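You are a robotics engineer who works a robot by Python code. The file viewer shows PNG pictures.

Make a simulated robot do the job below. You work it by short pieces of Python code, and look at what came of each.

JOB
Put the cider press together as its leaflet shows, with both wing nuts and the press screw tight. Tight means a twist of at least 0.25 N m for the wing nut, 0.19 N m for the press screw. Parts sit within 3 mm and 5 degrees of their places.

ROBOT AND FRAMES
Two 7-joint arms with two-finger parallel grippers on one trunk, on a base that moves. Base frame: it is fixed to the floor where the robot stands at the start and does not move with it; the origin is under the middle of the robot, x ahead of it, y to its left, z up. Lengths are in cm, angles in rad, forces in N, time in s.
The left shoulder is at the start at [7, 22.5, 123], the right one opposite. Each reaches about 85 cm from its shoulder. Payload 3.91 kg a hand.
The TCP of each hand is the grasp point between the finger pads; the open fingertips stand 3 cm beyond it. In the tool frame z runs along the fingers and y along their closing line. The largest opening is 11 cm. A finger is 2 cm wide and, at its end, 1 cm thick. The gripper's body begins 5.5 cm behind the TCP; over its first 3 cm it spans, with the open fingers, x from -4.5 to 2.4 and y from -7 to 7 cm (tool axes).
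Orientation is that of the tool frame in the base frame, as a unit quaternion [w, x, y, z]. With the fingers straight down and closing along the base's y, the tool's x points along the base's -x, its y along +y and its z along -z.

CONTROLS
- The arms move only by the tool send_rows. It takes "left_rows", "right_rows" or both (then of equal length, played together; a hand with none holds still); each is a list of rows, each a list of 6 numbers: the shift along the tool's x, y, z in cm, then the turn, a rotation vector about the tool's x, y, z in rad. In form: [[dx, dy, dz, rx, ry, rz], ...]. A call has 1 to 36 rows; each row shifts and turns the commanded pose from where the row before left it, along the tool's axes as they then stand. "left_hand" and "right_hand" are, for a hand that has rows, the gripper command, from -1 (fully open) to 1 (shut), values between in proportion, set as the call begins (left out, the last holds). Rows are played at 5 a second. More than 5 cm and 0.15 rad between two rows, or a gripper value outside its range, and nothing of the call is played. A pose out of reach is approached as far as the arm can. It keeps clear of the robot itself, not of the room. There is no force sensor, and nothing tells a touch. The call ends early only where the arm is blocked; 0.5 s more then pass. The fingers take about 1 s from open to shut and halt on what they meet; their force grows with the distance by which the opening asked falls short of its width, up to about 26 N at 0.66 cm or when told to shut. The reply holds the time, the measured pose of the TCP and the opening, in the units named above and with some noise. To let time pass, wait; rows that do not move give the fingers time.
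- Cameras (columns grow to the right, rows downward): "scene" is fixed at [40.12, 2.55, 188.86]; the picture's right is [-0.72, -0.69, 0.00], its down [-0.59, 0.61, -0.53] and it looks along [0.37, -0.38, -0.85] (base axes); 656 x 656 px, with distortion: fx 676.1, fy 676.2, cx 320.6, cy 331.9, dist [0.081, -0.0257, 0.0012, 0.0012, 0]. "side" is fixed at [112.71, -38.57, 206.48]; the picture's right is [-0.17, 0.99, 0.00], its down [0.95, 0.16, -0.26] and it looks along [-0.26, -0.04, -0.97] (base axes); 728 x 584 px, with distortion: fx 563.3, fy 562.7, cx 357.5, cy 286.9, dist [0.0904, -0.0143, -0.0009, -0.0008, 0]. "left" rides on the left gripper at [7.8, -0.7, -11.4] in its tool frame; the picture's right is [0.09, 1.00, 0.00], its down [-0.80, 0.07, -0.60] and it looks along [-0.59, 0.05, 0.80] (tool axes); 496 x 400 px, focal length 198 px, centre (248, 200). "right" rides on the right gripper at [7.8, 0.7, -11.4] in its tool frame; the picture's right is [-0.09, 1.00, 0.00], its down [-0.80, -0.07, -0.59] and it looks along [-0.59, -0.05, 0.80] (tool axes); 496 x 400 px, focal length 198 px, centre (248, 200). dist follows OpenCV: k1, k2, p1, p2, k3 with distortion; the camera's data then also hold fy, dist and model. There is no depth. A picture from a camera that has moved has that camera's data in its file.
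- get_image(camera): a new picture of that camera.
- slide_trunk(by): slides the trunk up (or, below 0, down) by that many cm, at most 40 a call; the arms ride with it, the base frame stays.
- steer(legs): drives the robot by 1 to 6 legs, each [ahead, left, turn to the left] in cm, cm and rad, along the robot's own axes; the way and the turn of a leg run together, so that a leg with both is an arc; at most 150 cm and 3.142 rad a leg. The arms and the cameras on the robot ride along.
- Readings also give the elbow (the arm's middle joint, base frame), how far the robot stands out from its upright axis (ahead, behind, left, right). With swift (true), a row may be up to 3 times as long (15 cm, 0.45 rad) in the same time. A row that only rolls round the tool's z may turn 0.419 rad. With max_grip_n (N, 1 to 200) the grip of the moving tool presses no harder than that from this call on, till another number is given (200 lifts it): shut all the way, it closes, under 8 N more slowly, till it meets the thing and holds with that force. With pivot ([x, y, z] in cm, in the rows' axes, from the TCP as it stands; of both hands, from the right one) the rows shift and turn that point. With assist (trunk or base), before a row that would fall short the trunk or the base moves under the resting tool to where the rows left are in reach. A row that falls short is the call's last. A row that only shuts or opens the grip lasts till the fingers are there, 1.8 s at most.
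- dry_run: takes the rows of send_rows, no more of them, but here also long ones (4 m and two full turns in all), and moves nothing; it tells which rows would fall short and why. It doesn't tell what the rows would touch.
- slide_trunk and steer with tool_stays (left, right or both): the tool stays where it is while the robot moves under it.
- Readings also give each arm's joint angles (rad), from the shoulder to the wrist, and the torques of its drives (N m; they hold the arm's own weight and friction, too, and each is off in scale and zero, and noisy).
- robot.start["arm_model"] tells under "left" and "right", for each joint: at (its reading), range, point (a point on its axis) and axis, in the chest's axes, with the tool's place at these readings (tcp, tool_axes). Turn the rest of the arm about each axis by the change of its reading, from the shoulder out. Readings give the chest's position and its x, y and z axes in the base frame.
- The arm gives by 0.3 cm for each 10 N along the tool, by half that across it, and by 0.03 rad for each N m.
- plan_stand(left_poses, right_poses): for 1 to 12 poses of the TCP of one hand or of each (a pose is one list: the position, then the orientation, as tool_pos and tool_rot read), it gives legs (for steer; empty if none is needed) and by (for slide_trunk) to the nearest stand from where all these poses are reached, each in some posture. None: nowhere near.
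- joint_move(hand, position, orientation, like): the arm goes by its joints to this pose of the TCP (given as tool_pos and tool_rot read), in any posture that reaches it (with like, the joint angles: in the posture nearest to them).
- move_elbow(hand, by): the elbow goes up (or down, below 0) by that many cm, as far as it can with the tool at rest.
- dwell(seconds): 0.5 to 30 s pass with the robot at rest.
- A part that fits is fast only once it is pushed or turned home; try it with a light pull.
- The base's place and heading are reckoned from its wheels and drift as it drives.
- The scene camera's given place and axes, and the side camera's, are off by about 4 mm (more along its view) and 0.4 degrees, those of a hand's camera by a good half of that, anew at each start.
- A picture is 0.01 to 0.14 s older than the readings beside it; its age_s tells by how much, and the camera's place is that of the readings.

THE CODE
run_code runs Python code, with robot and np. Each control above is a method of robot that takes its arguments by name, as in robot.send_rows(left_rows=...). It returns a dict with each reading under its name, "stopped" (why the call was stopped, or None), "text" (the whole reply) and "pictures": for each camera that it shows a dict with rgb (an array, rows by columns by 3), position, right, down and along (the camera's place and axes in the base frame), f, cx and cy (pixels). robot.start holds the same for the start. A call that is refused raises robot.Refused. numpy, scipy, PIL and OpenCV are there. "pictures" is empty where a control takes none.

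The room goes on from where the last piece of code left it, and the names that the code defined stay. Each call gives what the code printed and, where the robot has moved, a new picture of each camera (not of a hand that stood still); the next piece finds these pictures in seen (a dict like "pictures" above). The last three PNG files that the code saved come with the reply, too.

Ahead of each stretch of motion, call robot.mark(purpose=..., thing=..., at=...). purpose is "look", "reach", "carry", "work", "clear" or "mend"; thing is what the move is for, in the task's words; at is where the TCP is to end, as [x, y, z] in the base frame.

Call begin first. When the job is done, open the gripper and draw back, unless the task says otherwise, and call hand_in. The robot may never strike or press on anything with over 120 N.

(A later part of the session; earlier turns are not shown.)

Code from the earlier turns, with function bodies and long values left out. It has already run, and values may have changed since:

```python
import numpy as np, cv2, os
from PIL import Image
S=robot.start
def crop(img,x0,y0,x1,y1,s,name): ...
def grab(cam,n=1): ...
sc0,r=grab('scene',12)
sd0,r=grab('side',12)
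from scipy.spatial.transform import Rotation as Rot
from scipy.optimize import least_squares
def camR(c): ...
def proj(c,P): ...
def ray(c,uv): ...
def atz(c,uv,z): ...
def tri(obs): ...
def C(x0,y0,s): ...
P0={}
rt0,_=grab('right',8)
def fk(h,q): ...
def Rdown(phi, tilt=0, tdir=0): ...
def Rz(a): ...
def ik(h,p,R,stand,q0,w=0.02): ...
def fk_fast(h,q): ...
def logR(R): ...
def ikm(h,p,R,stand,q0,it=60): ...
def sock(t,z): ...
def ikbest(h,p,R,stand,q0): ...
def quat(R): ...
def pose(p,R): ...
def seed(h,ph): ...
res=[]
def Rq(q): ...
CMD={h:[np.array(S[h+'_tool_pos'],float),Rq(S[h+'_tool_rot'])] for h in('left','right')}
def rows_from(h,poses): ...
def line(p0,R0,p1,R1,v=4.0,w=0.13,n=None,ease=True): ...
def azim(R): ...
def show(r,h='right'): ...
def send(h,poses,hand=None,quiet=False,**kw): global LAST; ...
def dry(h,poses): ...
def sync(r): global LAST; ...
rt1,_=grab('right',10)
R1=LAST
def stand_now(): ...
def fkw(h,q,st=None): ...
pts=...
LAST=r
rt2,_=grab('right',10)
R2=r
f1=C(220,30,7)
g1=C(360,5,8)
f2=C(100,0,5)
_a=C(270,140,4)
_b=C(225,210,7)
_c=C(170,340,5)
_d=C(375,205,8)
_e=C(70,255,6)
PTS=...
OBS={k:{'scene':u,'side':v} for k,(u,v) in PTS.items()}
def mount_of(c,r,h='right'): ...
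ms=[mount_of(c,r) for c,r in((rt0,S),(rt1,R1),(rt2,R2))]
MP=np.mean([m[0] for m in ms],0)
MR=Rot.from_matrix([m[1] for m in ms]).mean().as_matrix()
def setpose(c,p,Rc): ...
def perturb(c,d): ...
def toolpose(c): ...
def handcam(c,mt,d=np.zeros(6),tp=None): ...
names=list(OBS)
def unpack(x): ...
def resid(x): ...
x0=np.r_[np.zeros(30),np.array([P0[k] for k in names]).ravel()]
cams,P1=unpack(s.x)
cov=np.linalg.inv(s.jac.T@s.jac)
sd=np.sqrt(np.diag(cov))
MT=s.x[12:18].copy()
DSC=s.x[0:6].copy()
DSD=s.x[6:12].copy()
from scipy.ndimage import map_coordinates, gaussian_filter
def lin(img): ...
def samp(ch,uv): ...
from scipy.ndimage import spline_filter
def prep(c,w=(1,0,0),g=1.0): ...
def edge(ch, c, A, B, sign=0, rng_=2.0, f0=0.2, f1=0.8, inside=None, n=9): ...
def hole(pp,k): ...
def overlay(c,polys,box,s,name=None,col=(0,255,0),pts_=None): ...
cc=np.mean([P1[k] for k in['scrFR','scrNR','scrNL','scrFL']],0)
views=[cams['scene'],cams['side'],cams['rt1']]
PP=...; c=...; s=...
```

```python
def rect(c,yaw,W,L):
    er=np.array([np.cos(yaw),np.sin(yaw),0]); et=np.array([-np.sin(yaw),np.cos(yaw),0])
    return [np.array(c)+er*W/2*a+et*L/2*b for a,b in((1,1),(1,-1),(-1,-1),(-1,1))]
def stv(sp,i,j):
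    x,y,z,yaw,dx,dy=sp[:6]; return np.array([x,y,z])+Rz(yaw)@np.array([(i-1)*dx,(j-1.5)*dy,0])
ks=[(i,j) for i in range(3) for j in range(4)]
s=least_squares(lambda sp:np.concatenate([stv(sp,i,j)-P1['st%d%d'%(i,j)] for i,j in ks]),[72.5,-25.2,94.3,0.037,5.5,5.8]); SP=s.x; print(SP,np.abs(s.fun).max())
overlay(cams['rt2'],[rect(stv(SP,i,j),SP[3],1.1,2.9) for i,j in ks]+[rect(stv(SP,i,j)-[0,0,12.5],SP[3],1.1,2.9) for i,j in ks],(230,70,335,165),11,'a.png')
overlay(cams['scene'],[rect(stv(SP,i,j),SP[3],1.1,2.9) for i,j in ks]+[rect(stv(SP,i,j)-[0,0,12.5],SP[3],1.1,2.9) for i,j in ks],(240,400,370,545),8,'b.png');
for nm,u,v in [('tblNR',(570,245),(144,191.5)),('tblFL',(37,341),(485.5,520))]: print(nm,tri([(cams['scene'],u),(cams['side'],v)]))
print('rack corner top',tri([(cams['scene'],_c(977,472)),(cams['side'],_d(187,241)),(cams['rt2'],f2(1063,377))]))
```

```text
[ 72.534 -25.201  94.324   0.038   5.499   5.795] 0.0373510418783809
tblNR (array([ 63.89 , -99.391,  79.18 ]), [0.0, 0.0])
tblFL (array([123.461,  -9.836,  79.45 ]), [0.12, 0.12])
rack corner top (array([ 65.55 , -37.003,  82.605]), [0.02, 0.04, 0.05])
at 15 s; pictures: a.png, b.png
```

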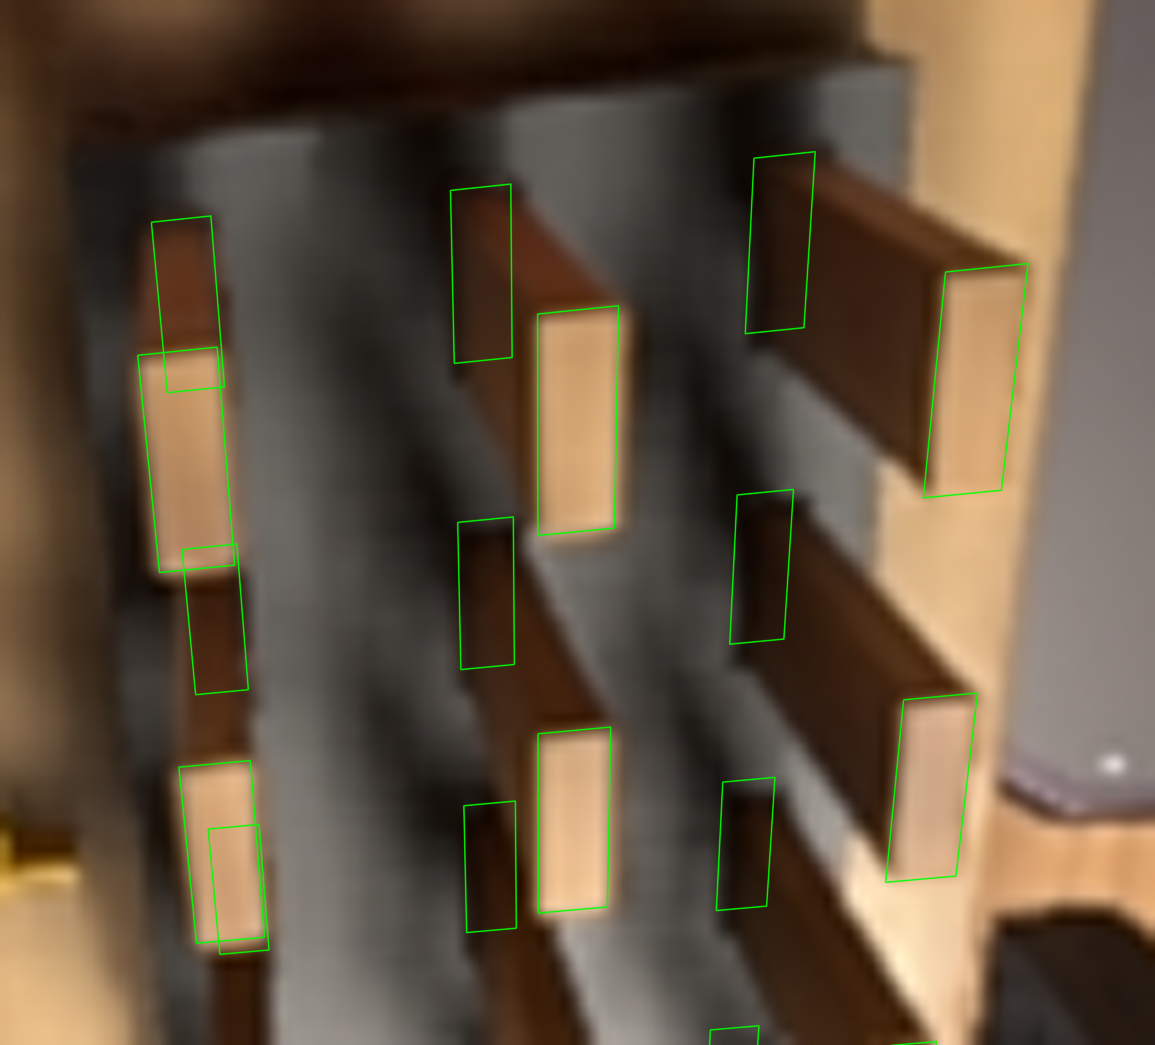

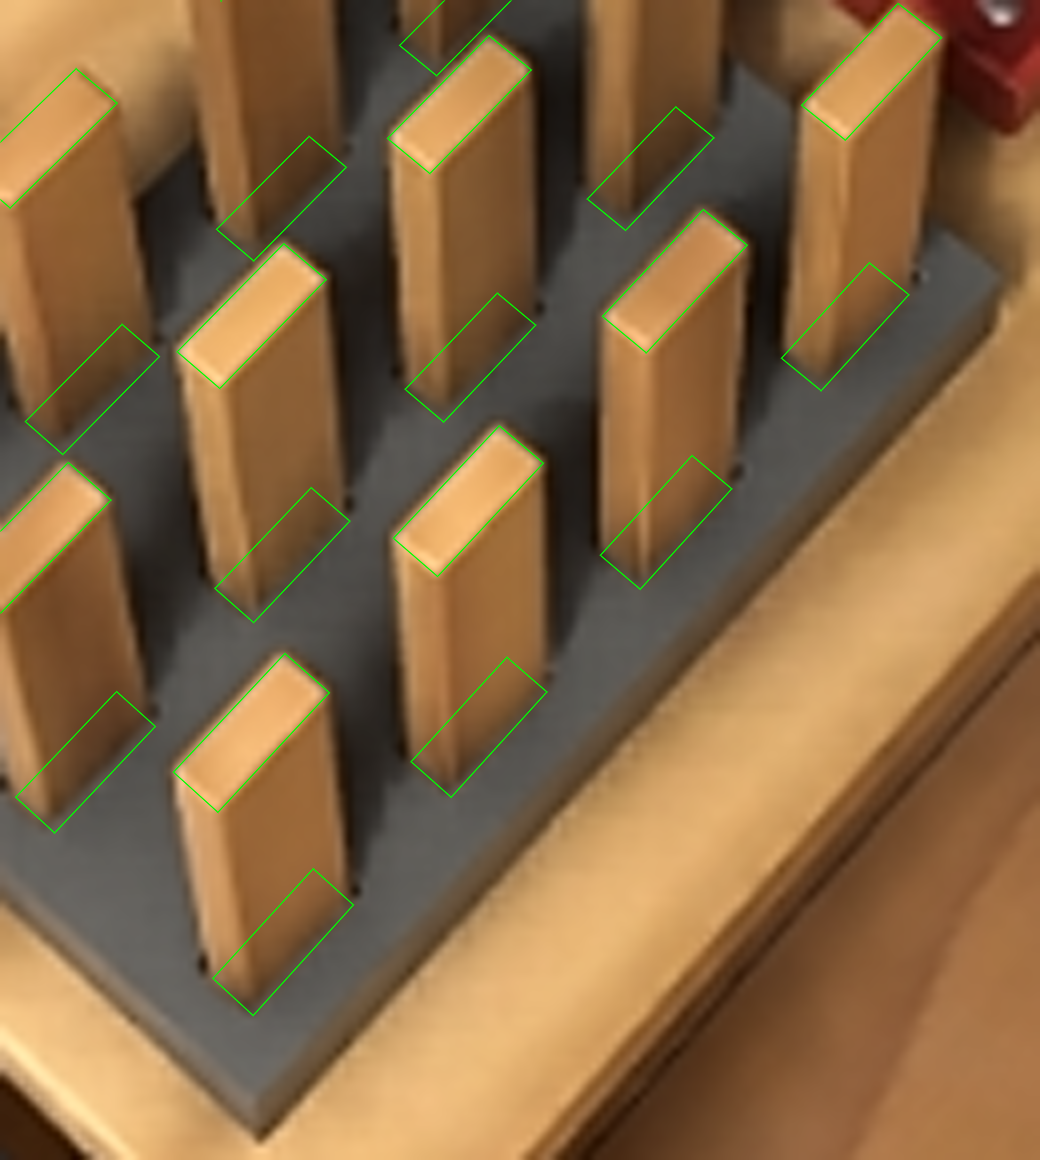

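```python
def gv(gap): return 1-2*gap/11.0
YAW=np.degrees(SP[3]); RP=Rdown(270+YAW)
p=stv(SP,2,0); print(p)
robot.mark(purpose='reach',thing='stave 1',at=[float(p[0]),float(p[1]),94.8])
r=send('right',line(*CMD['right'],(p[0],p[1],99.5),RP,v=4),hand=gv(3.0))
rt3,_=grab('right',8); R3=r
c3=handcam(rt3,MT)
overlay(c3,[rect(stv(SP,i,j),SP[3],1.2,3.0) for i,j in ks]+[rect(stv(SP,i,j)-[0,0,11.7],SP[3],1.2,3.0) for i,j in ks],(150,0,420,230),5,'a.png',pts_=[P1['scrNL'],P1['scrFL'],P1['beamholeL'],P1['nutL']]);
```

```text
[ 78.362 -33.677  94.324]
t 17.2 pos [ 78.31 -33.42  99.46] az 271.94 err [-0.05  0.26 -0.04] rot err [ 0.     0.    -0.004] gap 3.01 stop None
   q [1.881, 0.316, -2.22, 1.707, -0.988, 0.22, 1.314] tq [18.46, -0.18, 6.6, -2.79, -0.1, 0.39, -0.08] el [65.66, -55.36, 140.66] chest [31.51, -24.58, 132.99]
at 17 s; pictures: scene, right, side, a.png
```

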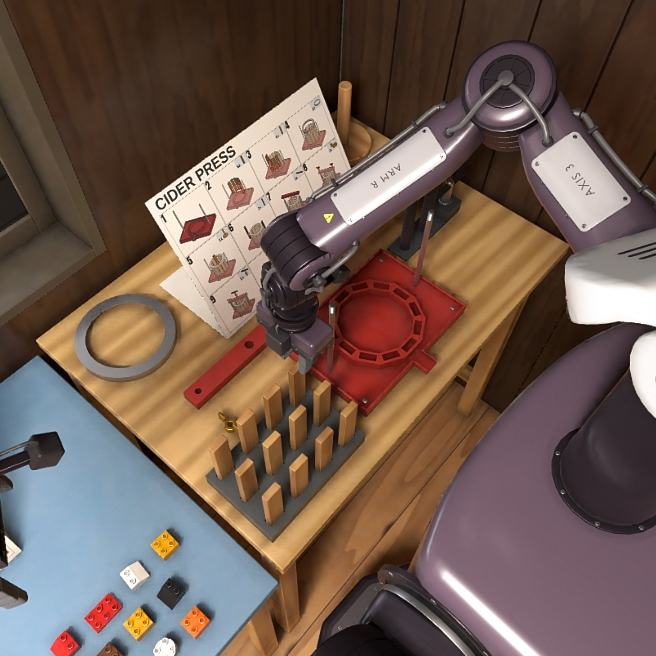

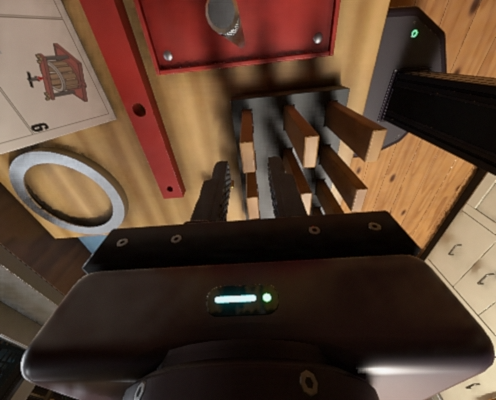

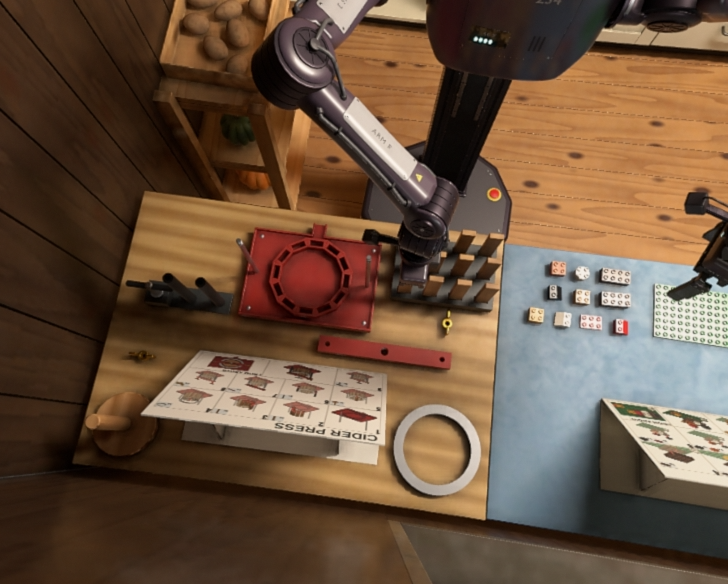

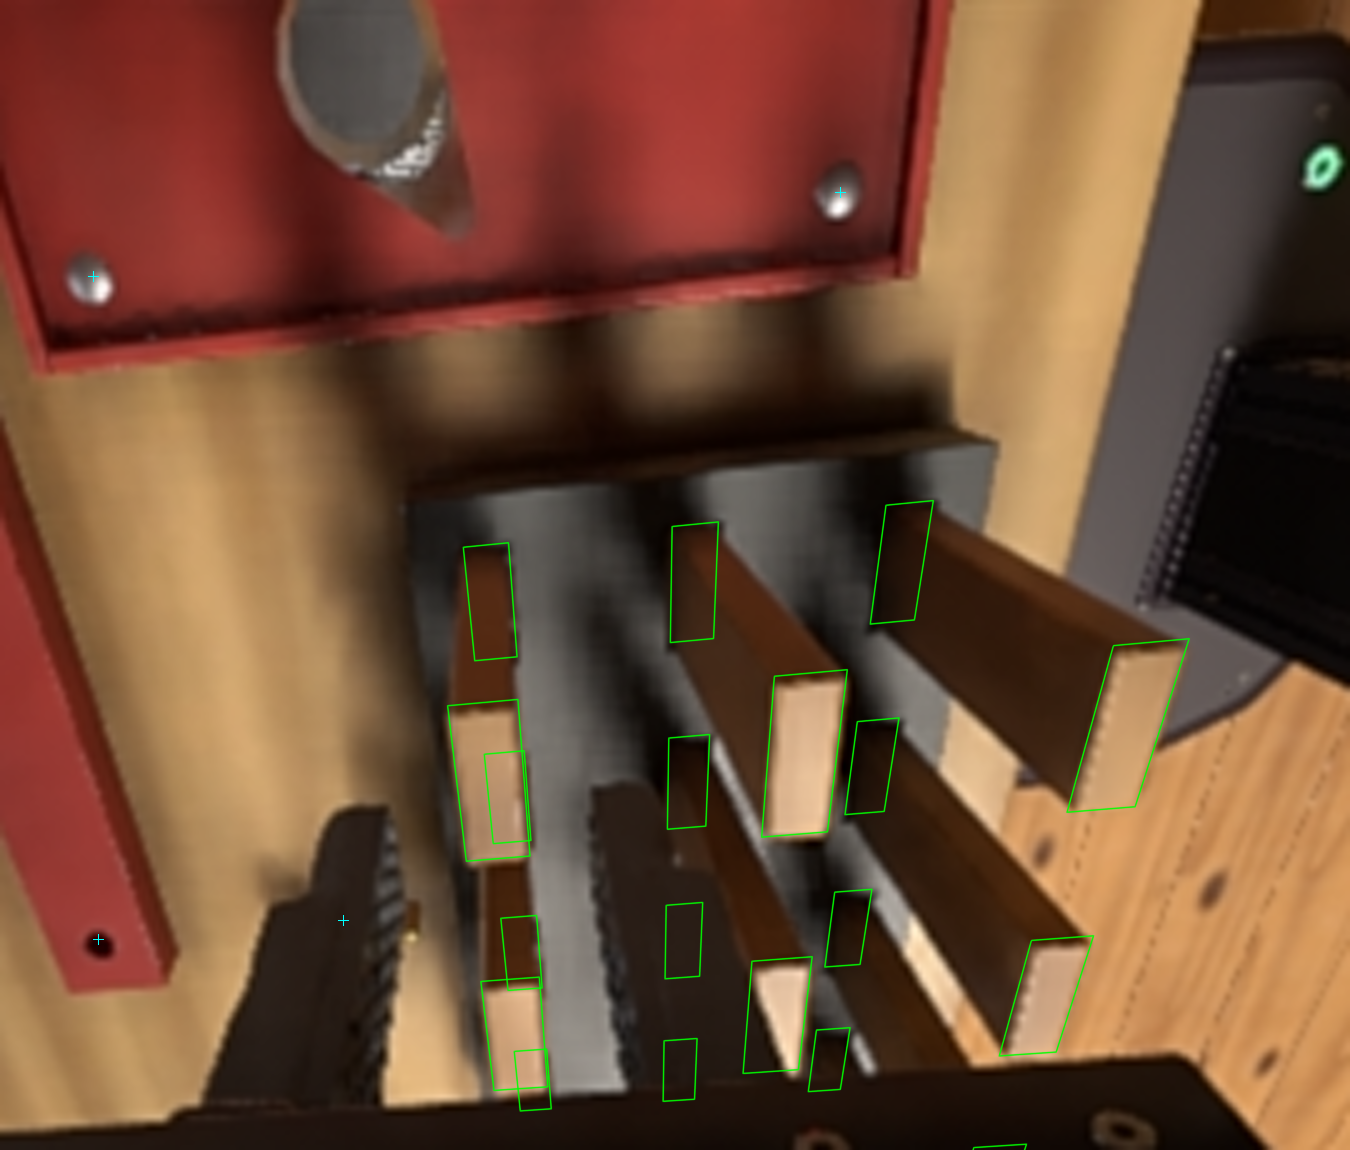

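```python
print(mount_of(rt3,R3))
LC=[]
def leftcheck():
    c=robot.get_image(camera='left')['pictures']['left']; LC.append(np.r_[c['position'],c['along'],LAST['left_tool_pos'],LAST['left_tool_rot']]); print(LC[-1].round(4))
leftcheck()
for c,r in((rt0,S),(rt1,R1),(rt2,R2),(rt3,R3)):
    R=camR(c); print(c['position'],c['right'],c['down'],c['along'],r['right_tool_pos'],r['right_tool_rot'])
print(open('now.json').read()[:1500]); print(os.listdir('pics')[-10:])
```

```text
(array([  7.914,   0.609, -11.44 ]), array([[-0.088,  0.996, -0.   ],
       [-0.799, -0.071, -0.597],
       [-0.594, -0.052,  0.803]]))
[ 73.44    2.82  131.38    0.212   0.553  -0.805  76.25   10.06  119.97    0.001  -0.532   0.847  -0.002]
[ 35.65 -41.2  126.79] [0.087 0.996 0.001] [ 0.802 -0.07   0.593] [ 0.591 -0.051 -0.805] [43.39, -41.79, 115.37] [0.001, 0.0, 1.0, 0.001]
[ 66.43 -66.21 136.86] [0.1   0.995 0.002] [ 0.802 -0.081  0.592] [ 0.589 -0.058 -0.806] [74.11, -66.85, 125.44] [0.0, 0.005, 1.0, 0.0]
[ 77.91 -41.16 127.38] [-0.998  0.056  0.004] [0.047 0.804 0.593] [ 0.03   0.592 -0.805] [78.23, -33.38, 116.04] [0.001, 0.719, -0.695, -0.001]
[ 77.97 -41.35 110.9 ] [-0.999  0.054  0.   ] [0.044 0.801 0.597] [ 0.032  0.596 -0.803] [78.31, -33.42, 99.46] [0.0, 0.719, -0.695, 0.0]
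{"scene": "pics/133_scene", "right": "pics/133_right", "left": "pics/133_left", "side": "pics/133_side"}
['000_right.json', '043_scene.png', '000_side.png', '126_right.png', '134_left.json', '031_right.json', '012_scene.json', '045_right.png', '069_right.png', '061_left.png']
at 17 s; pictures: none, as the robot has not moved
```

```python
def fit_rect(c,ch,ctr,yaw,W,L,sign=-1,rng_=2.5):
    ctr=np.array(ctr,float); 
    for it in range(3):
        q4=rect(ctr,yaw,W,L); E=[(j,edge(ch,c,q4[j],q4[(j+1)%4],sign=sign,inside=ctr,rng_=rng_)) for j in range(4)]
        E=[(j,e) for j,e in E if e]
        if len(E)<4: return None
        def f(x):
            q=rect([x[0],x[1],ctr[2]],yaw,x[2],x[3]); return [(proj(c,(q[j]+q[(j+1)%4])/2)[0]-e['uv'])@e['n'] for j,e in E]
        s=least_squares(f,[ctr[0],ctr[1],W,L]); ctr[:2]=s.x[:2]; W,L=s.x[2:]
    return ctr,W,L
f3=C(150,0,5)
HV={'rt1':rt1,'rt2':rt2,'rt3':rt3}
for k,u in {'scrNL':f3(838,192),'scrFL':f3(90,280),'beamholeL':f3(99,945),'rodLtop':f3(355,52)}.items(): OBS[k]['rt3']=u
for vn,c,lst in(('rt3',c3,[(2,0),(1,0),(0,0),(0,1),(2,1)]),('rt2',cams['rt2'],[(i,j) for i in range(3) for j in range(3)])):
    ch=prep(c,(1,0,0))
    for i,j in lst:
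        o=fit_rect(c,ch,stv(SP,i,j),SP[3],1.15,2.95)
        if o: print(vn,i,j,(o[0]-stv(SP,i,j)).round(3),round(o[1],2),round(o[2],2)); OBS['st%d%d'%(i,j)][vn]=tuple(proj(c,o[0])[0])
def BA(init):
    names=list(OBS); hv=list(HV); n0=18+6*len(hv)
    def unpack(x):
        cams={'scene':perturb(sc0,x[0:6]),'side':perturb(sd0,x[6:12])}
        for i,k in enumerate(hv): cams[k]=handcam(HV[k],x[12:18],x[18+6*i:24+6*i])
        return cams,dict(zip(names,x[n0:].reshape(-1,3)))
    def resid(x):
        cams,P=unpack(x); o=[]
        for cn,c in cams.items():
            ks=[k for k in names if cn in OBS[k]]
            o.append(((proj(c,[P[k] for k in ks])-np.array([OBS[k][cn] for k in ks]))/np.array([[2.0 if (k=='rodLtop' and cn=='rt3') else 0.25] for k in ks])).ravel())
        o+= [x[0:3]/1.0,x[3:6]/0.008,x[6:9]/1.0,x[9:12]/0.008,x[12:15]/0.22,x[15:18]/0.004,(x[18:n0].reshape(-1,6)/[.06,.06,.06,.002,.002,.002]).ravel()]
        for grp,sg in((['scrFR','scrNR','scrNL','scrFL'],0.03),([k for k in names if k[:2]=='st' and k!='stemtop'],0.02),(['beamholeR','beamholeM','beamholeL'],0.02),(['rodRtop','rodLtop'],0.02),(['sl1','sl2'],0.02)):
            z=np.array([P[k][2] for k in grp]); o.append((z-z.mean())/sg)
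        o.append((P['rodRtop']-P['rodRbot'])[:2]/0.1); o.append((P['rodLtop']-P['rodLbot'])[:2]/0.1)
        return np.concatenate(o)
    x0=np.r_[DSC,DSD,MT,np.zeros(n0-18),np.array([init[k] for k in names]).ravel()]
    s=least_squares(resid,x0,loss='soft_l1',x_scale='jac'); cams,P=unpack(s.x)
    sd=np.sqrt(np.diag(np.linalg.inv(s.jac.T@s.jac))); print(s.x[:n0].reshape(-1,6).round(4),s.cost,len(s.fun)-len(s.x)); print(sd[12:18])
    return s.x,cams,P,dict(zip(names,sd[n0:].reshape(-1,3)))
x,cams,P1,SD=BA(P1); DSC,DSD,MT=x[0:6],x[6:12],x[12:18]
for k in ['st20','st03','rodLtop','rodRtop','scrNL','scrFR','beamholeL']: print(k,P1[k],SD[k].round(2),{cn:(proj(cams[cn],P1[k])[0]-OBS[k][cn]).round(1).tolist() for cn in OBS[k]})
s=least_squares(lambda sp:np.concatenate([stv(sp,i,j)-P1['st%d%d'%(i,j)] for i,j in ks]),SP); SP=s.x; print(SP,np.abs(s.fun).max())
p,R=toolpose(rt3); print(p+x[30:33],CMD['right'][0])
```

```text
rt3 2 0 [0.036 0.123 0.   ] 1.13 2.9
rt3 1 0 [-0.04  0.12  0.  ] 1.13 2.88
rt3 0 0 [-0.044  0.083  0.   ] 1.11 2.85
rt3 0 1 [-0.052  0.231  0.   ] 0.99 3.02
rt3 2 1 [0.027 0.204 0.   ] 1.11 2.98
rt2 0 0 [-0.225  0.144  0.   ] 1.47 3.01
rt2 0 1 [-0.24   0.441  0.   ] 1.42 3.58
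rt2 1 0 [-0.049  0.059  0.   ] 1.18 2.92
rt2 1 1 [-0.015  0.061  0.   ] 1.12 2.9
rt2 1 2 [0.007 0.065 0.   ] 1.11 2.93
rt2 2 0 [0.005 0.062 0.   ] 1.17 2.94
rt2 2 1 [0.01  0.087 0.   ] 1.12 2.99
rt2 2 2 [-0.033  0.103  0.   ] 1.05 2.99
[[ 0.154 -0.153  0.405 -0.009  0.007 -0.008]
 [-0.04  -0.029 -0.01   0.001  0.001  0.001]
 [-0.162  0.071  0.017  0.001 -0.001 -0.   ]
 [ 0.007 -0.002 -0.014  0.    -0.    -0.   ]
 [ 0.01   0.007  0.02  -0.    -0.001  0.002]
 [-0.018 -0.004 -0.007 -0.     0.    -0.002]] 49.1361968547435 144
[0.1   0.105 0.213 0.002 0.002 0.003]
st20 [ 78.306 -33.667  94.535] [0.11 0.11 0.25] {'scene': [0.0, -0.1], 'side': [-0.1, 0.2], 'rt1': [0.2, -0.0], 'rt2': [0.1, -0.1], 'rt3': [-0.0, 0.0]}
st03 [ 66.696 -16.815  94.536] [0.13 0.14 0.25] {'scene': [0.0, 0.0], 'side': [-0.1, 0.1], 'rt2': [0.1, 0.3]}
rodLtop [ 78.634 -42.207 102.905] [0.1  0.1  0.24] {'scene': [0.4, -0.0], 'side': [-0.1, 0.2], 'rt1': [-0.1, -0.1], 'rt2': [-0.0, 0.1], 'rt3': [-1.0, 0.7]}
rodRtop [ 79.631 -67.654 102.895] [0.13 0.13 0.24] {'scene': [-0.0, -0.1], 'side': [-0.0, -0.2]}
scrNL [ 69.954 -41.997  82.073] [0.09 0.09 0.28] {'scene': [-0.0, 0.0], 'side': [-0.1, -0.1], 'rt1': [-0.1, 0.2], 'rt2': [-0.1, -0.2], 'rt3': [0.2, 0.2]}
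scrFR [ 88.249 -67.619  82.071] [0.15 0.14 0.28] {'scene': [-0.0, -0.1], 'side': [-0.1, -0.1], 'rt1': [0.2, -0.1]}
beamholeL [ 92.43  -23.071  82.273] [0.16 0.17 0.28] {'scene': [0.3, 0.0], 'side': [0.7, 0.1], 'rt1': [-0.1, -0.1], 'rt2': [0.1, 0.1], 'rt3': [-0.2, -0.1]}
[ 72.5   -25.223  94.538   0.038   5.474   5.765] 0.051842828674256936
[ 78.287 -33.554  99.538] [ 78.362 -33.677  99.5  ]
at 17 s; pictures: none, as the robot has not moved
```

```python
for k in('st00','st01'): OBS[k]['rt2']={'st00':f2(1094,522),'st01':f2(1074,708)}[k]
SP=np.array([72.52,-25.19,94.36,0.0378,5.5,5.8])
from scipy.interpolate import splprep, splev
def path(p0,R0,wps,R1,v=4.2,w=0.135,wroll=0.30,rspan=(0,1),rad=4.0,acc=1.6):
    # polyline with rounded corners, eased speed; rotation spread over rspan (fractions of the length)
    W=[np.array(p0,float)]+[np.array(q,float) for q in wps]; pts=[W[0]]
    for i in range(1,len(W)-1):
        a,b,c=W[i-1],W[i],W[i+1]; la,lc=np.linalg.norm(b-a),np.linalg.norm(c-b)
        ri=rad[i-1] if hasattr(rad,'__len__') else rad
        ra=min(ri,la*(0.95 if i==1 else 0.5)); rc=min(ri,lc*(0.95 if i==len(W)-2 else 0.5))
        s0=b+(a-b)/la*ra; s1=b+(c-b)/lc*rc
        for t in np.linspace(0,1,15): pts.append((1-t)**2*s0+2*t*(1-t)*b+t*t*s1)
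    pts.append(W[-1]); pts=np.array(pts); d=np.r_[0,np.cumsum(np.linalg.norm(np.diff(pts,axis=0),axis=1)+1e-9)]
    rv=Rot.from_matrix(R0.T@R1).as_rotvec(); ang=np.linalg.norm(rv)
    ss=np.linspace(0,d[-1],400); P=np.c_[[np.interp(ss,d,pts[:,k]) for k in range(3)]].T
    u=np.clip((ss/d[-1]-rspan[0])/(rspan[1]-rspan[0]),0,1); u=0.5*u+0.5*u*u*(3-2*u)
    ds=np.diff(ss); sm=(ss[1:]+ss[:-1])/2
    vv=np.minimum(v,np.sqrt(2*acc*np.minimum(sm,d[-1]-sm))+0.05)
    dt=np.maximum(ds/vv,np.diff(u)*ang/w); T=np.r_[0,np.cumsum(dt)]; n=int(np.ceil(T[-1]))
    out=[]
    for t in np.linspace(0,T[-1],n+1)[1:]:
        out.append((np.array([np.interp(t,T,P[:,k]) for k in range(3)]),R0@Rot.from_rotvec(rv*np.interp(t,T,u)).as_matrix()))
    return out
def hold(h='right',n=1): return [(CMD[h][0].copy(),CMD[h][1].copy())]*n
p=stv(SP,2,0)+[0.04,-0.07,0]
r=send('right',line(*CMD['right'],(p[0],p[1],94.9),RP,v=3))
r=send('right',hold(),hand=1); RG=r
rt4,_=grab('right',6); print(toolpose(rt4)[0])
overlay(handcam(rt4,MT),[rect(stv(SP,i,j),SP[3],1.2,3.0) for i,j in ks]+[rect(stv(SP,i,j)-[0,0,11.7],SP[3],1.2,3.0) for i,j in ks],(170,60,370,230),6,'a.png');
hc,_=hole(PP,2); Rs=Rdown(np.degrees(PP[2])+60-90)
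pl=path(*CMD['right'],[(p[0],p[1],101.5),(85,-40,101.5),(hc[0],hc[1],101.5),(hc[0],hc[1],99.6)],Rs,rspan=(0.2,0.9),rad=[2.5,5,1.5])
for q,R in pl: print(q.round(1),round(azim(R)))
dry('right',pl)
```

```text
t 18.3 pos [ 78.28 -33.71  94.99] az 272.43 err [-0.1   0.04  0.09] rot err [0.001 0.001 0.004] gap 3.01 stop None
   q [1.778, 0.288, -2.255, 1.637, -0.935, 0.159, 1.278] tq [18.23, -0.36, 6.29, -2.19, -0.05, 0.15, -0.07] el [66.53, -54.68, 137.93] chest [31.51, -24.6, 132.99]
t 19.0 pos [ 78.32 -33.67  95.02] az 272.43 err [-0.06  0.08  0.12] rot err [-0.     0.003  0.004] gap 1.09 stop None
   q [1.778, 0.286, -2.253, 1.635, -0.937, 0.161, 1.278] tq [18.56, 0.19, 6.21, -1.95, -0.01, 0.23, -0.06] el [66.62, -54.48, 137.8] chest [31.51, -24.58, 132.99]
[ 78.295 -33.609  95.036]
[ 78.4 -33.7  95.9] 272
[ 78.4 -33.7  98.4] 272
[ 79.2 -34.5 101.2] 277
[ 80.7 -36.  101.5] 285
[ 82.  -37.2 101.5] 292
[ 83.1 -38.5 101.5] 300
[ 83.8 -40.  101.5] 307
[ 84.2 -41.6 101.5] 315
[ 84.1 -43.5 101.5] 322
[ 83.5 -45.8 101.5] 330
[ 83.  -47.9 100.6] 332
[ 82.9 -47.9  99.6] 332
every row is in reach
at 19 s; pictures: scene, right, side, a.png
```

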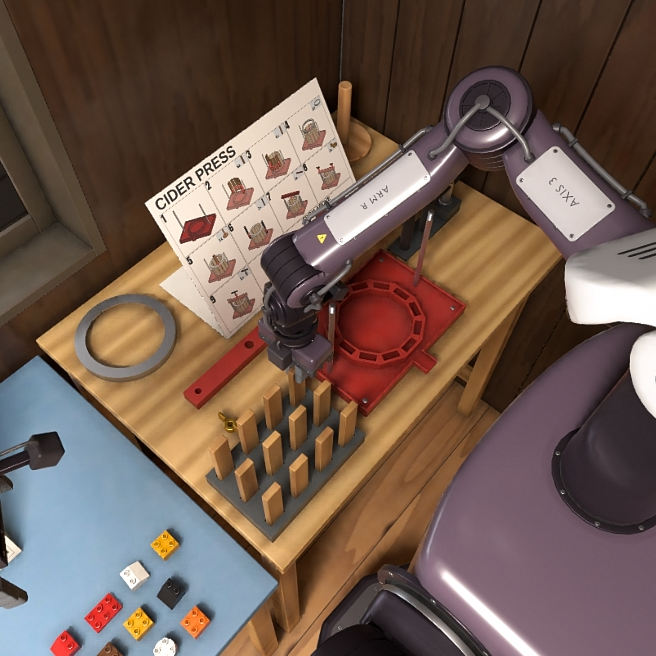

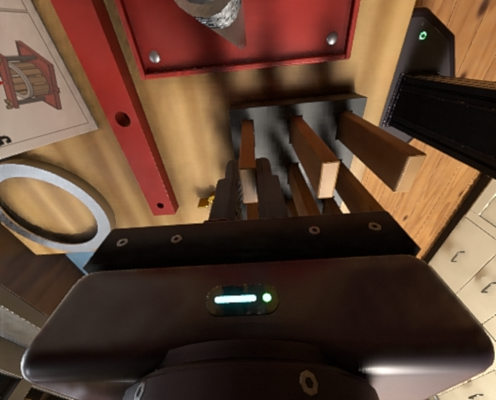

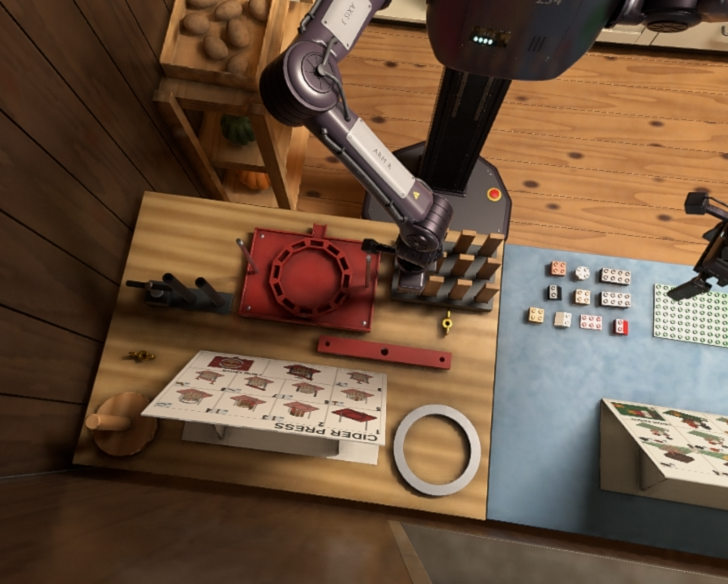

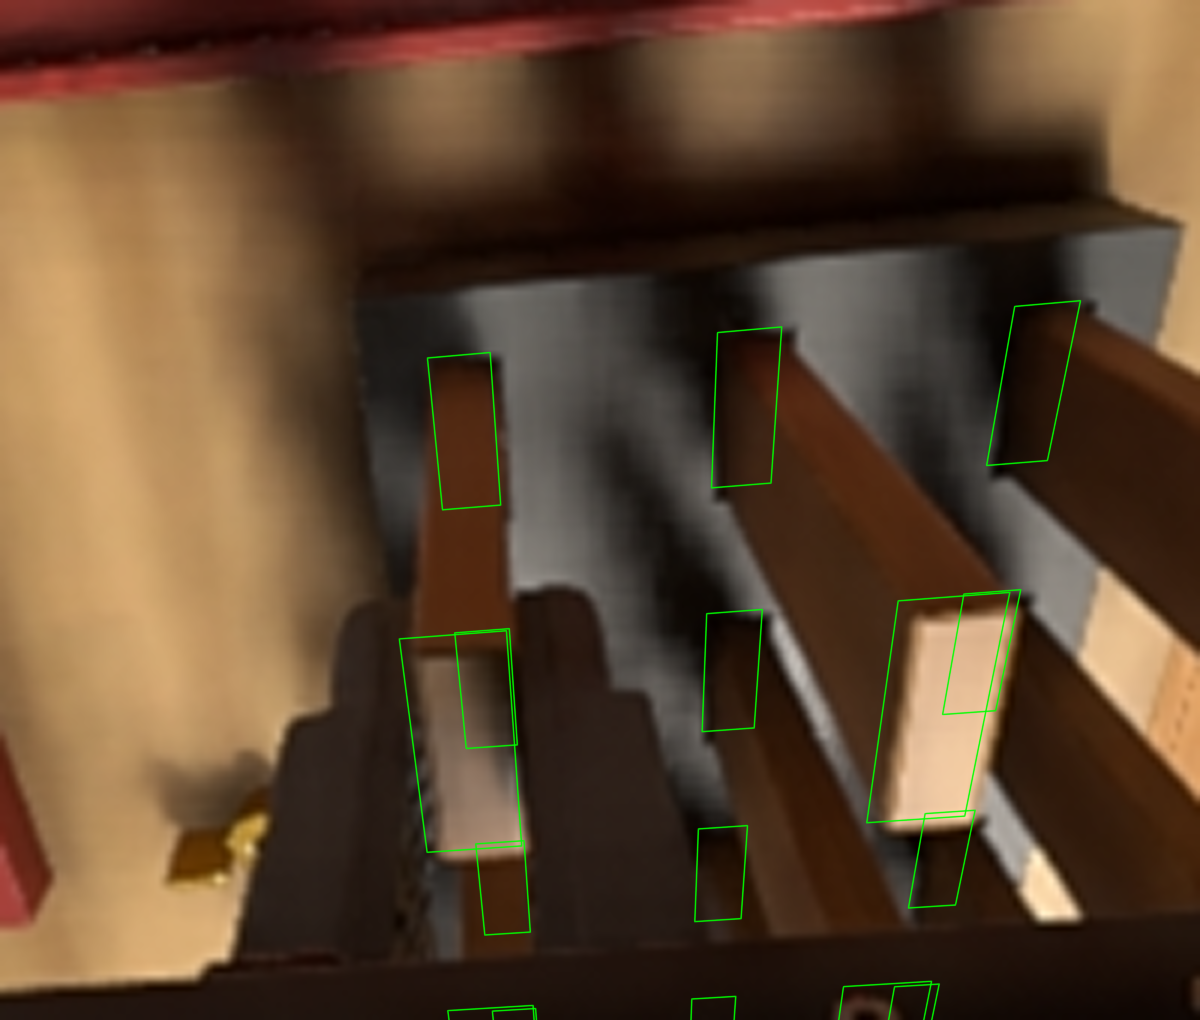

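```python
robot.mark(purpose='carry',thing='stave 1',at=[float(hc[0]),float(hc[1]),96.5])
pl=path(*CMD['right'],[(p[0],p[1],102.5),(85,-40,102.5),(hc[0],hc[1],102),(hc[0],hc[1],99.7)],Rs,rspan=(0.25,0.9),rad=[2.5,5,1.5])
r=send('right',pl)
rt5,_=grab('right',8); sc5,_=grab('scene',8); sd5,_=grab('side',8); R5=r
tp5=toolpose(rt5); print(tp5[0],azim(tp5[1]))
def stave_polys(p,R,z0=0.6,L=14,off=(0,0),T=1.15,W=2.95):
    f=lambda z:[p+R@np.array([off[0]+a*W/2,off[1]+b*T/2,z]) for a,b in((1,1),(1,-1),(-1,-1),(-1,1))]
    return [f(z0),f(z0+L)]
overlay(handcam(rt5,MT),[hole(PP,k)[1] for k in range(12)]+stave_polys(*tp5),(110,0,330,220),6,'a.png')
overlay(perturb(sc0|{'rgb':sc5['rgb']},DSC),[hole(PP,k)[1] for k in range(12)]+stave_polys(*tp5),(300,240,420,370),9,'b.png');
```

```text
t 22.1 pos [ 83.11 -47.93  99.94] az 332.09 err [ 0.18 -0.01  0.24] rot err [-0.002  0.001 -0.   ] gap 1.09 stop None
   q [1.838, 0.644, -2.192, 1.578, -1.108, 0.206, -0.18] tq [18.73, -0.97, 6.85, -2.13, 0.05, 0.13, 0.0] el [61.88, -64.07, 138.78] chest [31.64, -24.6, 132.93]
[ 82.976 -47.934 100.004] 332.1555917678882
at 22 s; pictures: scene, right, side, a.png, b.png
```

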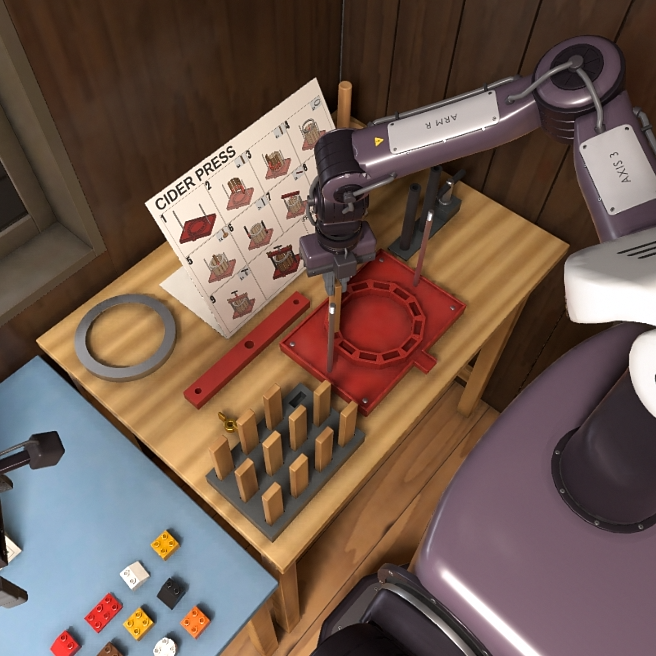

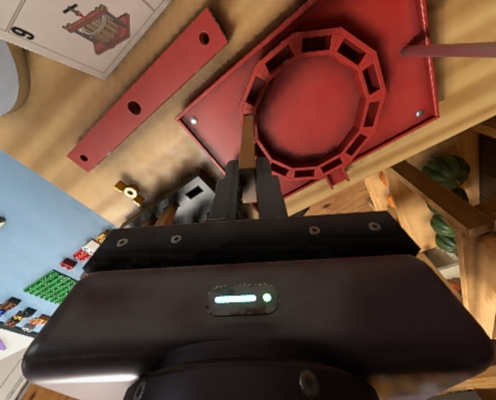

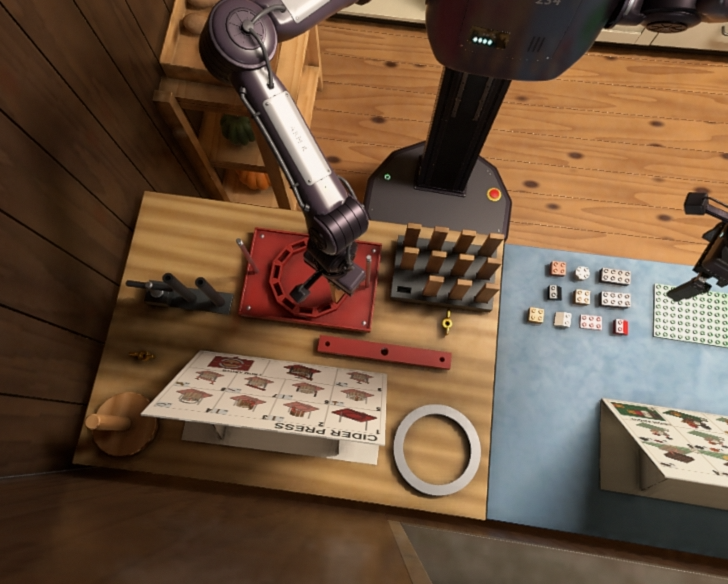

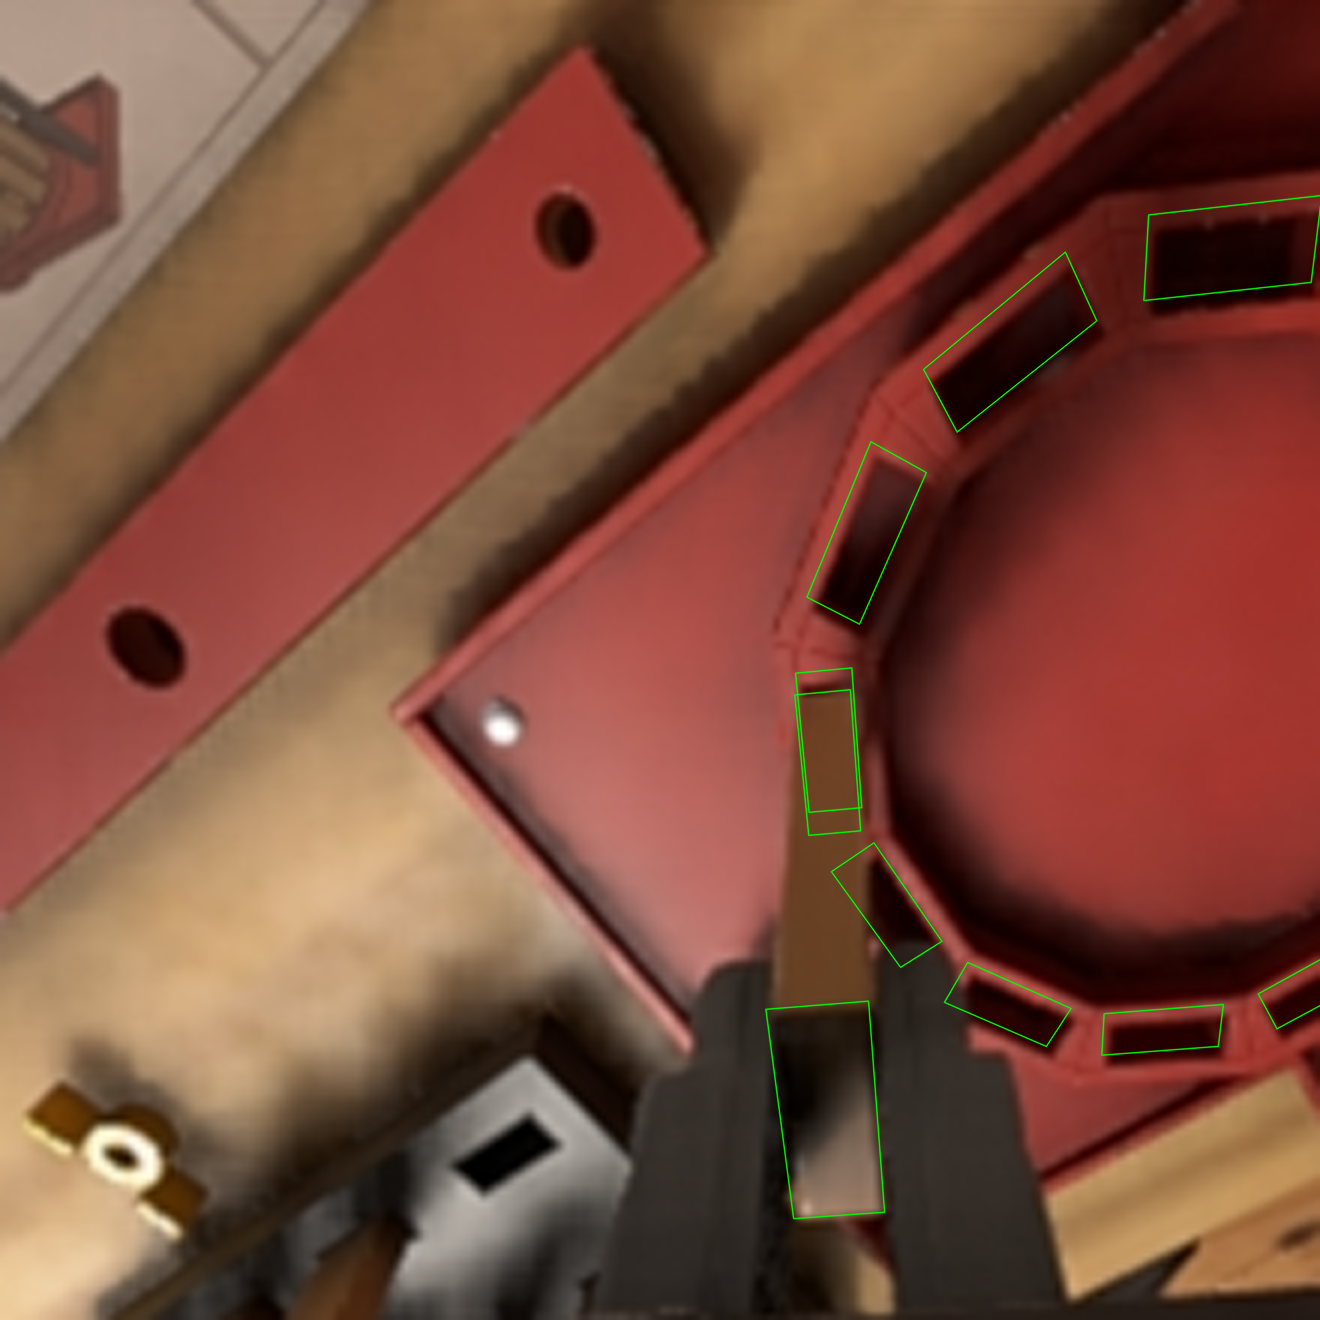

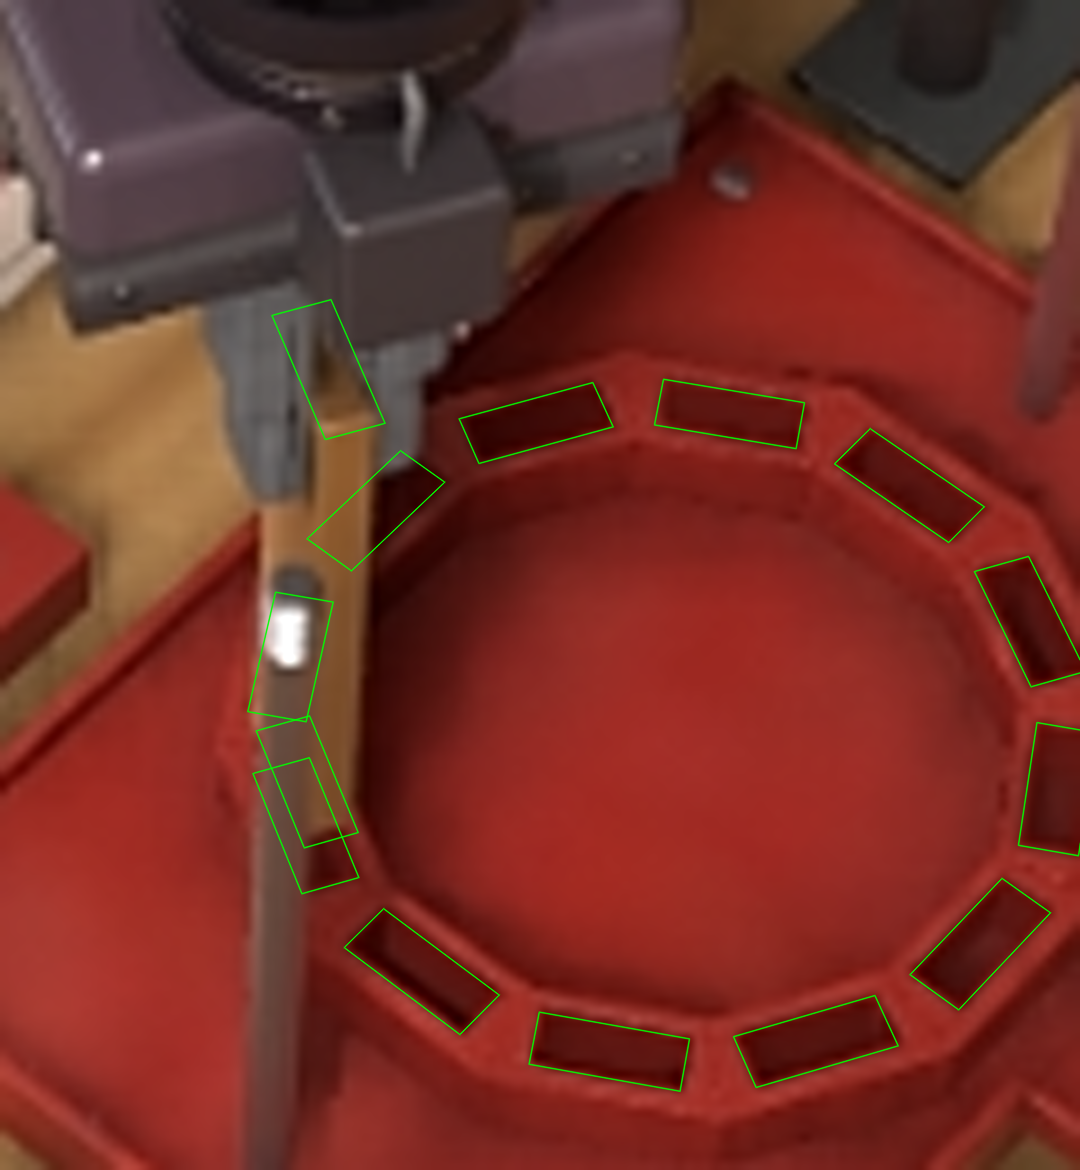

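```python
HV={'rt1':rt1,'rt2':rt2,'rt3':rt3,'rt4':rt4,'rt5':rt5}
f5=C(110,0,6)
OBS['beamholeR']['rt5']=f5(565,231);OBS['beamholeM']['rt5']=f5(147,648);OBS['scrFL']['rt5']=f5(503,722)
PN=['scrFR','scrNR','scrNL','scrFL','beamholeR','beamholeM','beamholeL','rodLtop','rodRtop','sl1','sl2','nutL','nutR','screwtop','stemtop']
def sock_edges(c,pp,kk,rng_=2.0,gmin=0.04):
    ch=prep(c); E=[]
    for k in kk:
        hc,q4=hole(pp,k)
        for j in range(4):
            e=edge(ch,c,q4[j],q4[(j+1)%4],sign=1,inside=hc,rng_=rng_)
            if e and e['g']>gmin: E.append((k,j,*e['uv'],*e['n']))
    return np.array(E).reshape(-1,6)
def sock_mid(pp,E):
    t=pp[2]+np.radians(30*E[:,0]); j=E[:,1].astype(int); a=np.array([1,0,-1,0])[j]*pp[6]/2+pp[3]; b=np.array([0,-1,0,1])[j]*pp[5]/2
    return np.c_[pp[0]+a*np.cos(t)-b*np.sin(t),pp[1]+a*np.sin(t)+b*np.cos(t),np.full(len(t),pp[4])]
def sock_res(c,pp,E): return ((proj(c,sock_mid(pp,E))-E[:,2:4])*E[:,4:6]).sum(1)
cams['rt4']=handcam(rt4,MT); cams['rt5']=handcam(rt5,MT)
ch=prep(rt4)
for i,j in [(1,0),(0,0)]:
    o=fit_rect(cams['rt4'],ch,stv(SP,i,j)+[0,0.1,0.1],SP[3],1.15,2.95,rng_=3)
    if o: print(i,j,(o[0]-stv(SP,i,j)).round(3),o[1:]); 
    if o and i==1: OBS['st%d%d'%(i,j)]['rt4']=tuple(proj(cams['rt4'],o[0])[0])
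for k in('st01','st21','st00'): OBS[k].pop('rt3',None) if k!='st00' else None
KV={'scene':range(12),'side':range(12),'rt1':range(12),'rt5':[1,0,11,10,9,8,7,6,5]}
def BA2(x):
    hv=list(HV); nh=len(hv); i0=18+6*nh
    def unpack(x):
        cams={'scene':perturb(sc0,x[0:6]),'side':perturb(sd0,x[6:12])}
        for i,k in enumerate(hv): cams[k]=handcam(HV[k],x[12:18],x[18+6*i:24+6*i])
        pp=x[i0:i0+7]; sp=x[i0+7:i0+13]; bias=x[i0+13:i0+16]; P=dict(zip(PN,x[i0+16:].reshape(-1,3)))
        for i,j in ks: P['st%d%d'%(i,j)]=stv(sp,i,j)
        return cams,pp,sp,bias,P
    for it in range(2):
        cams,pp,sp,bias,P=unpack(x)
        EE={v:sock_edges(cams[v],pp,kk,rng_=3.0 if (it==0 and v.startswith('rt') and v!='rt1') else 1.5) for v,kk in KV.items()}
        def resid(x):
            cams,pp,sp,bias,P=unpack(x); o=[]
            for cn,c in cams.items():
                kk=[k for k in P if cn in OBS[k]]
                if kk: o.append(((proj(c,[P[k] for k in kk])-np.array([OBS[k][cn] for k in kk]))/np.array([[2.0 if (k=='rodLtop' and cn=='rt3') else (0.5 if k[:3]=='scr' else 0.25)] for k in kk])).ravel())
            for v,E in EE.items(): o.append((sock_res(cams[v],pp,E)+bias[{'scene':0,'side':1}.get(v,2)])/0.25)
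            o+= [x[0:3]/1.0,x[3:6]/0.008,x[6:9]/1.0,x[9:12]/0.008,x[12:15]/0.22,x[15:18]/0.004,(x[18:i0].reshape(-1,6)/[.06,.06,.06,.002,.002,.002]).ravel(),bias/0.5,[(pp[3]-8)/0.02,(sp[4]-5.5)/0.01,(sp[5]-5.8)/0.01]]
            for grp,sg in((['scrFR','scrNR','scrNL','scrFL'],0.03),(['beamholeR','beamholeM','beamholeL'],0.02),(['rodRtop','rodLtop'],0.02),(['sl1','sl2'],0.02)):
                z=np.array([P[k][2] for k in grp]); o.append((z-z.mean())/sg)
            return np.concatenate(o)
        s=least_squares(resid,x,loss='soft_l1',x_scale='jac'); x=s.x
    sd=np.sqrt(np.diag(np.linalg.inv(s.jac.T@s.jac)))
    print(x[:i0].reshape(-1,6).round(4),s.cost,len(s.fun)-len(x)); print('sd mount',sd[12:18],'pp',sd[i0:i0+7])
    return (x,)+unpack(x)
X=np.r_[DSC,DSD,MT,np.zeros(6*len(HV)),PP,SP,np.zeros(3),np.array([P1[k] for k in PN]).ravel()]
X,cams,PP,SP,BIAS,P1=BA2(X); DSC,DSD,MT=X[0:6],X[6:12],X[12:18]
print(PP,np.degrees(PP[2]),SP,BIAS)
for k in PN: print(k,P1[k])
```

```text
1 0 [-0.152  0.139  0.1  ] (np.float64(1.1260465693022779), np.float64(2.8420435095391317))
0 0 [-0.111  0.091  0.1  ] (np.float64(0.9946118832606033), np.float64(2.87671271420992))
[[-0.036  0.13   0.43  -0.011  0.005 -0.009]
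 [ 0.269 -0.228  0.149  0.002  0.003 -0.   ]
 [-0.097  0.01   0.028  0.     0.     0.002]
 [ 0.004 -0.031 -0.008 -0.    -0.001 -0.001]
 [-0.023  0.06   0.11   0.    -0.     0.001]
 [-0.06   0.029 -0.002 -0.     0.    -0.001]
 [ 0.027 -0.04  -0.038 -0.    -0.     0.   ]
 [ 0.042 -0.007 -0.013 -0.001 -0.001  0.   ]] 65.65495520497612 330
sd mount [0.069 0.062 0.214 0.002 0.002 0.003] pp [0.06  0.056 0.003 0.011 0.226 0.027 0.027]
[ 79.103 -54.987   0.036   7.998  83.937   3.138   1.321] 2.0522344030920765 [ 72.489 -25.208  94.457   0.038   5.497   5.791] [-0.058 -0.252 -0.33 ]
scrFR [ 88.243 -67.725  82.015]
scrNR [ 70.858 -68.35   82.016]
scrNL [ 69.923 -42.036  82.014]
scrFL [ 87.3   -41.443  82.013]
beamholeR [ 93.39  -48.609  82.159]
beamholeM [ 92.942 -35.856  82.161]
beamholeL [ 92.482 -23.099  82.16 ]
rodLtop [ 78.632 -42.25  102.841]
rodRtop [ 79.65  -67.76  102.838]
sl1 [ 87.82  -74.687  97.719]
sl2 [ 88.043 -81.175  97.717]
nutL [ 84.112 -22.846  81.231]
nutR [102.446 -88.107  81.38 ]
screwtop [ 88.336 -88.047  88.995]
stemtop [117.194 -87.729  96.569]
at 22 s; pictures: none, as the robot has not moved
```

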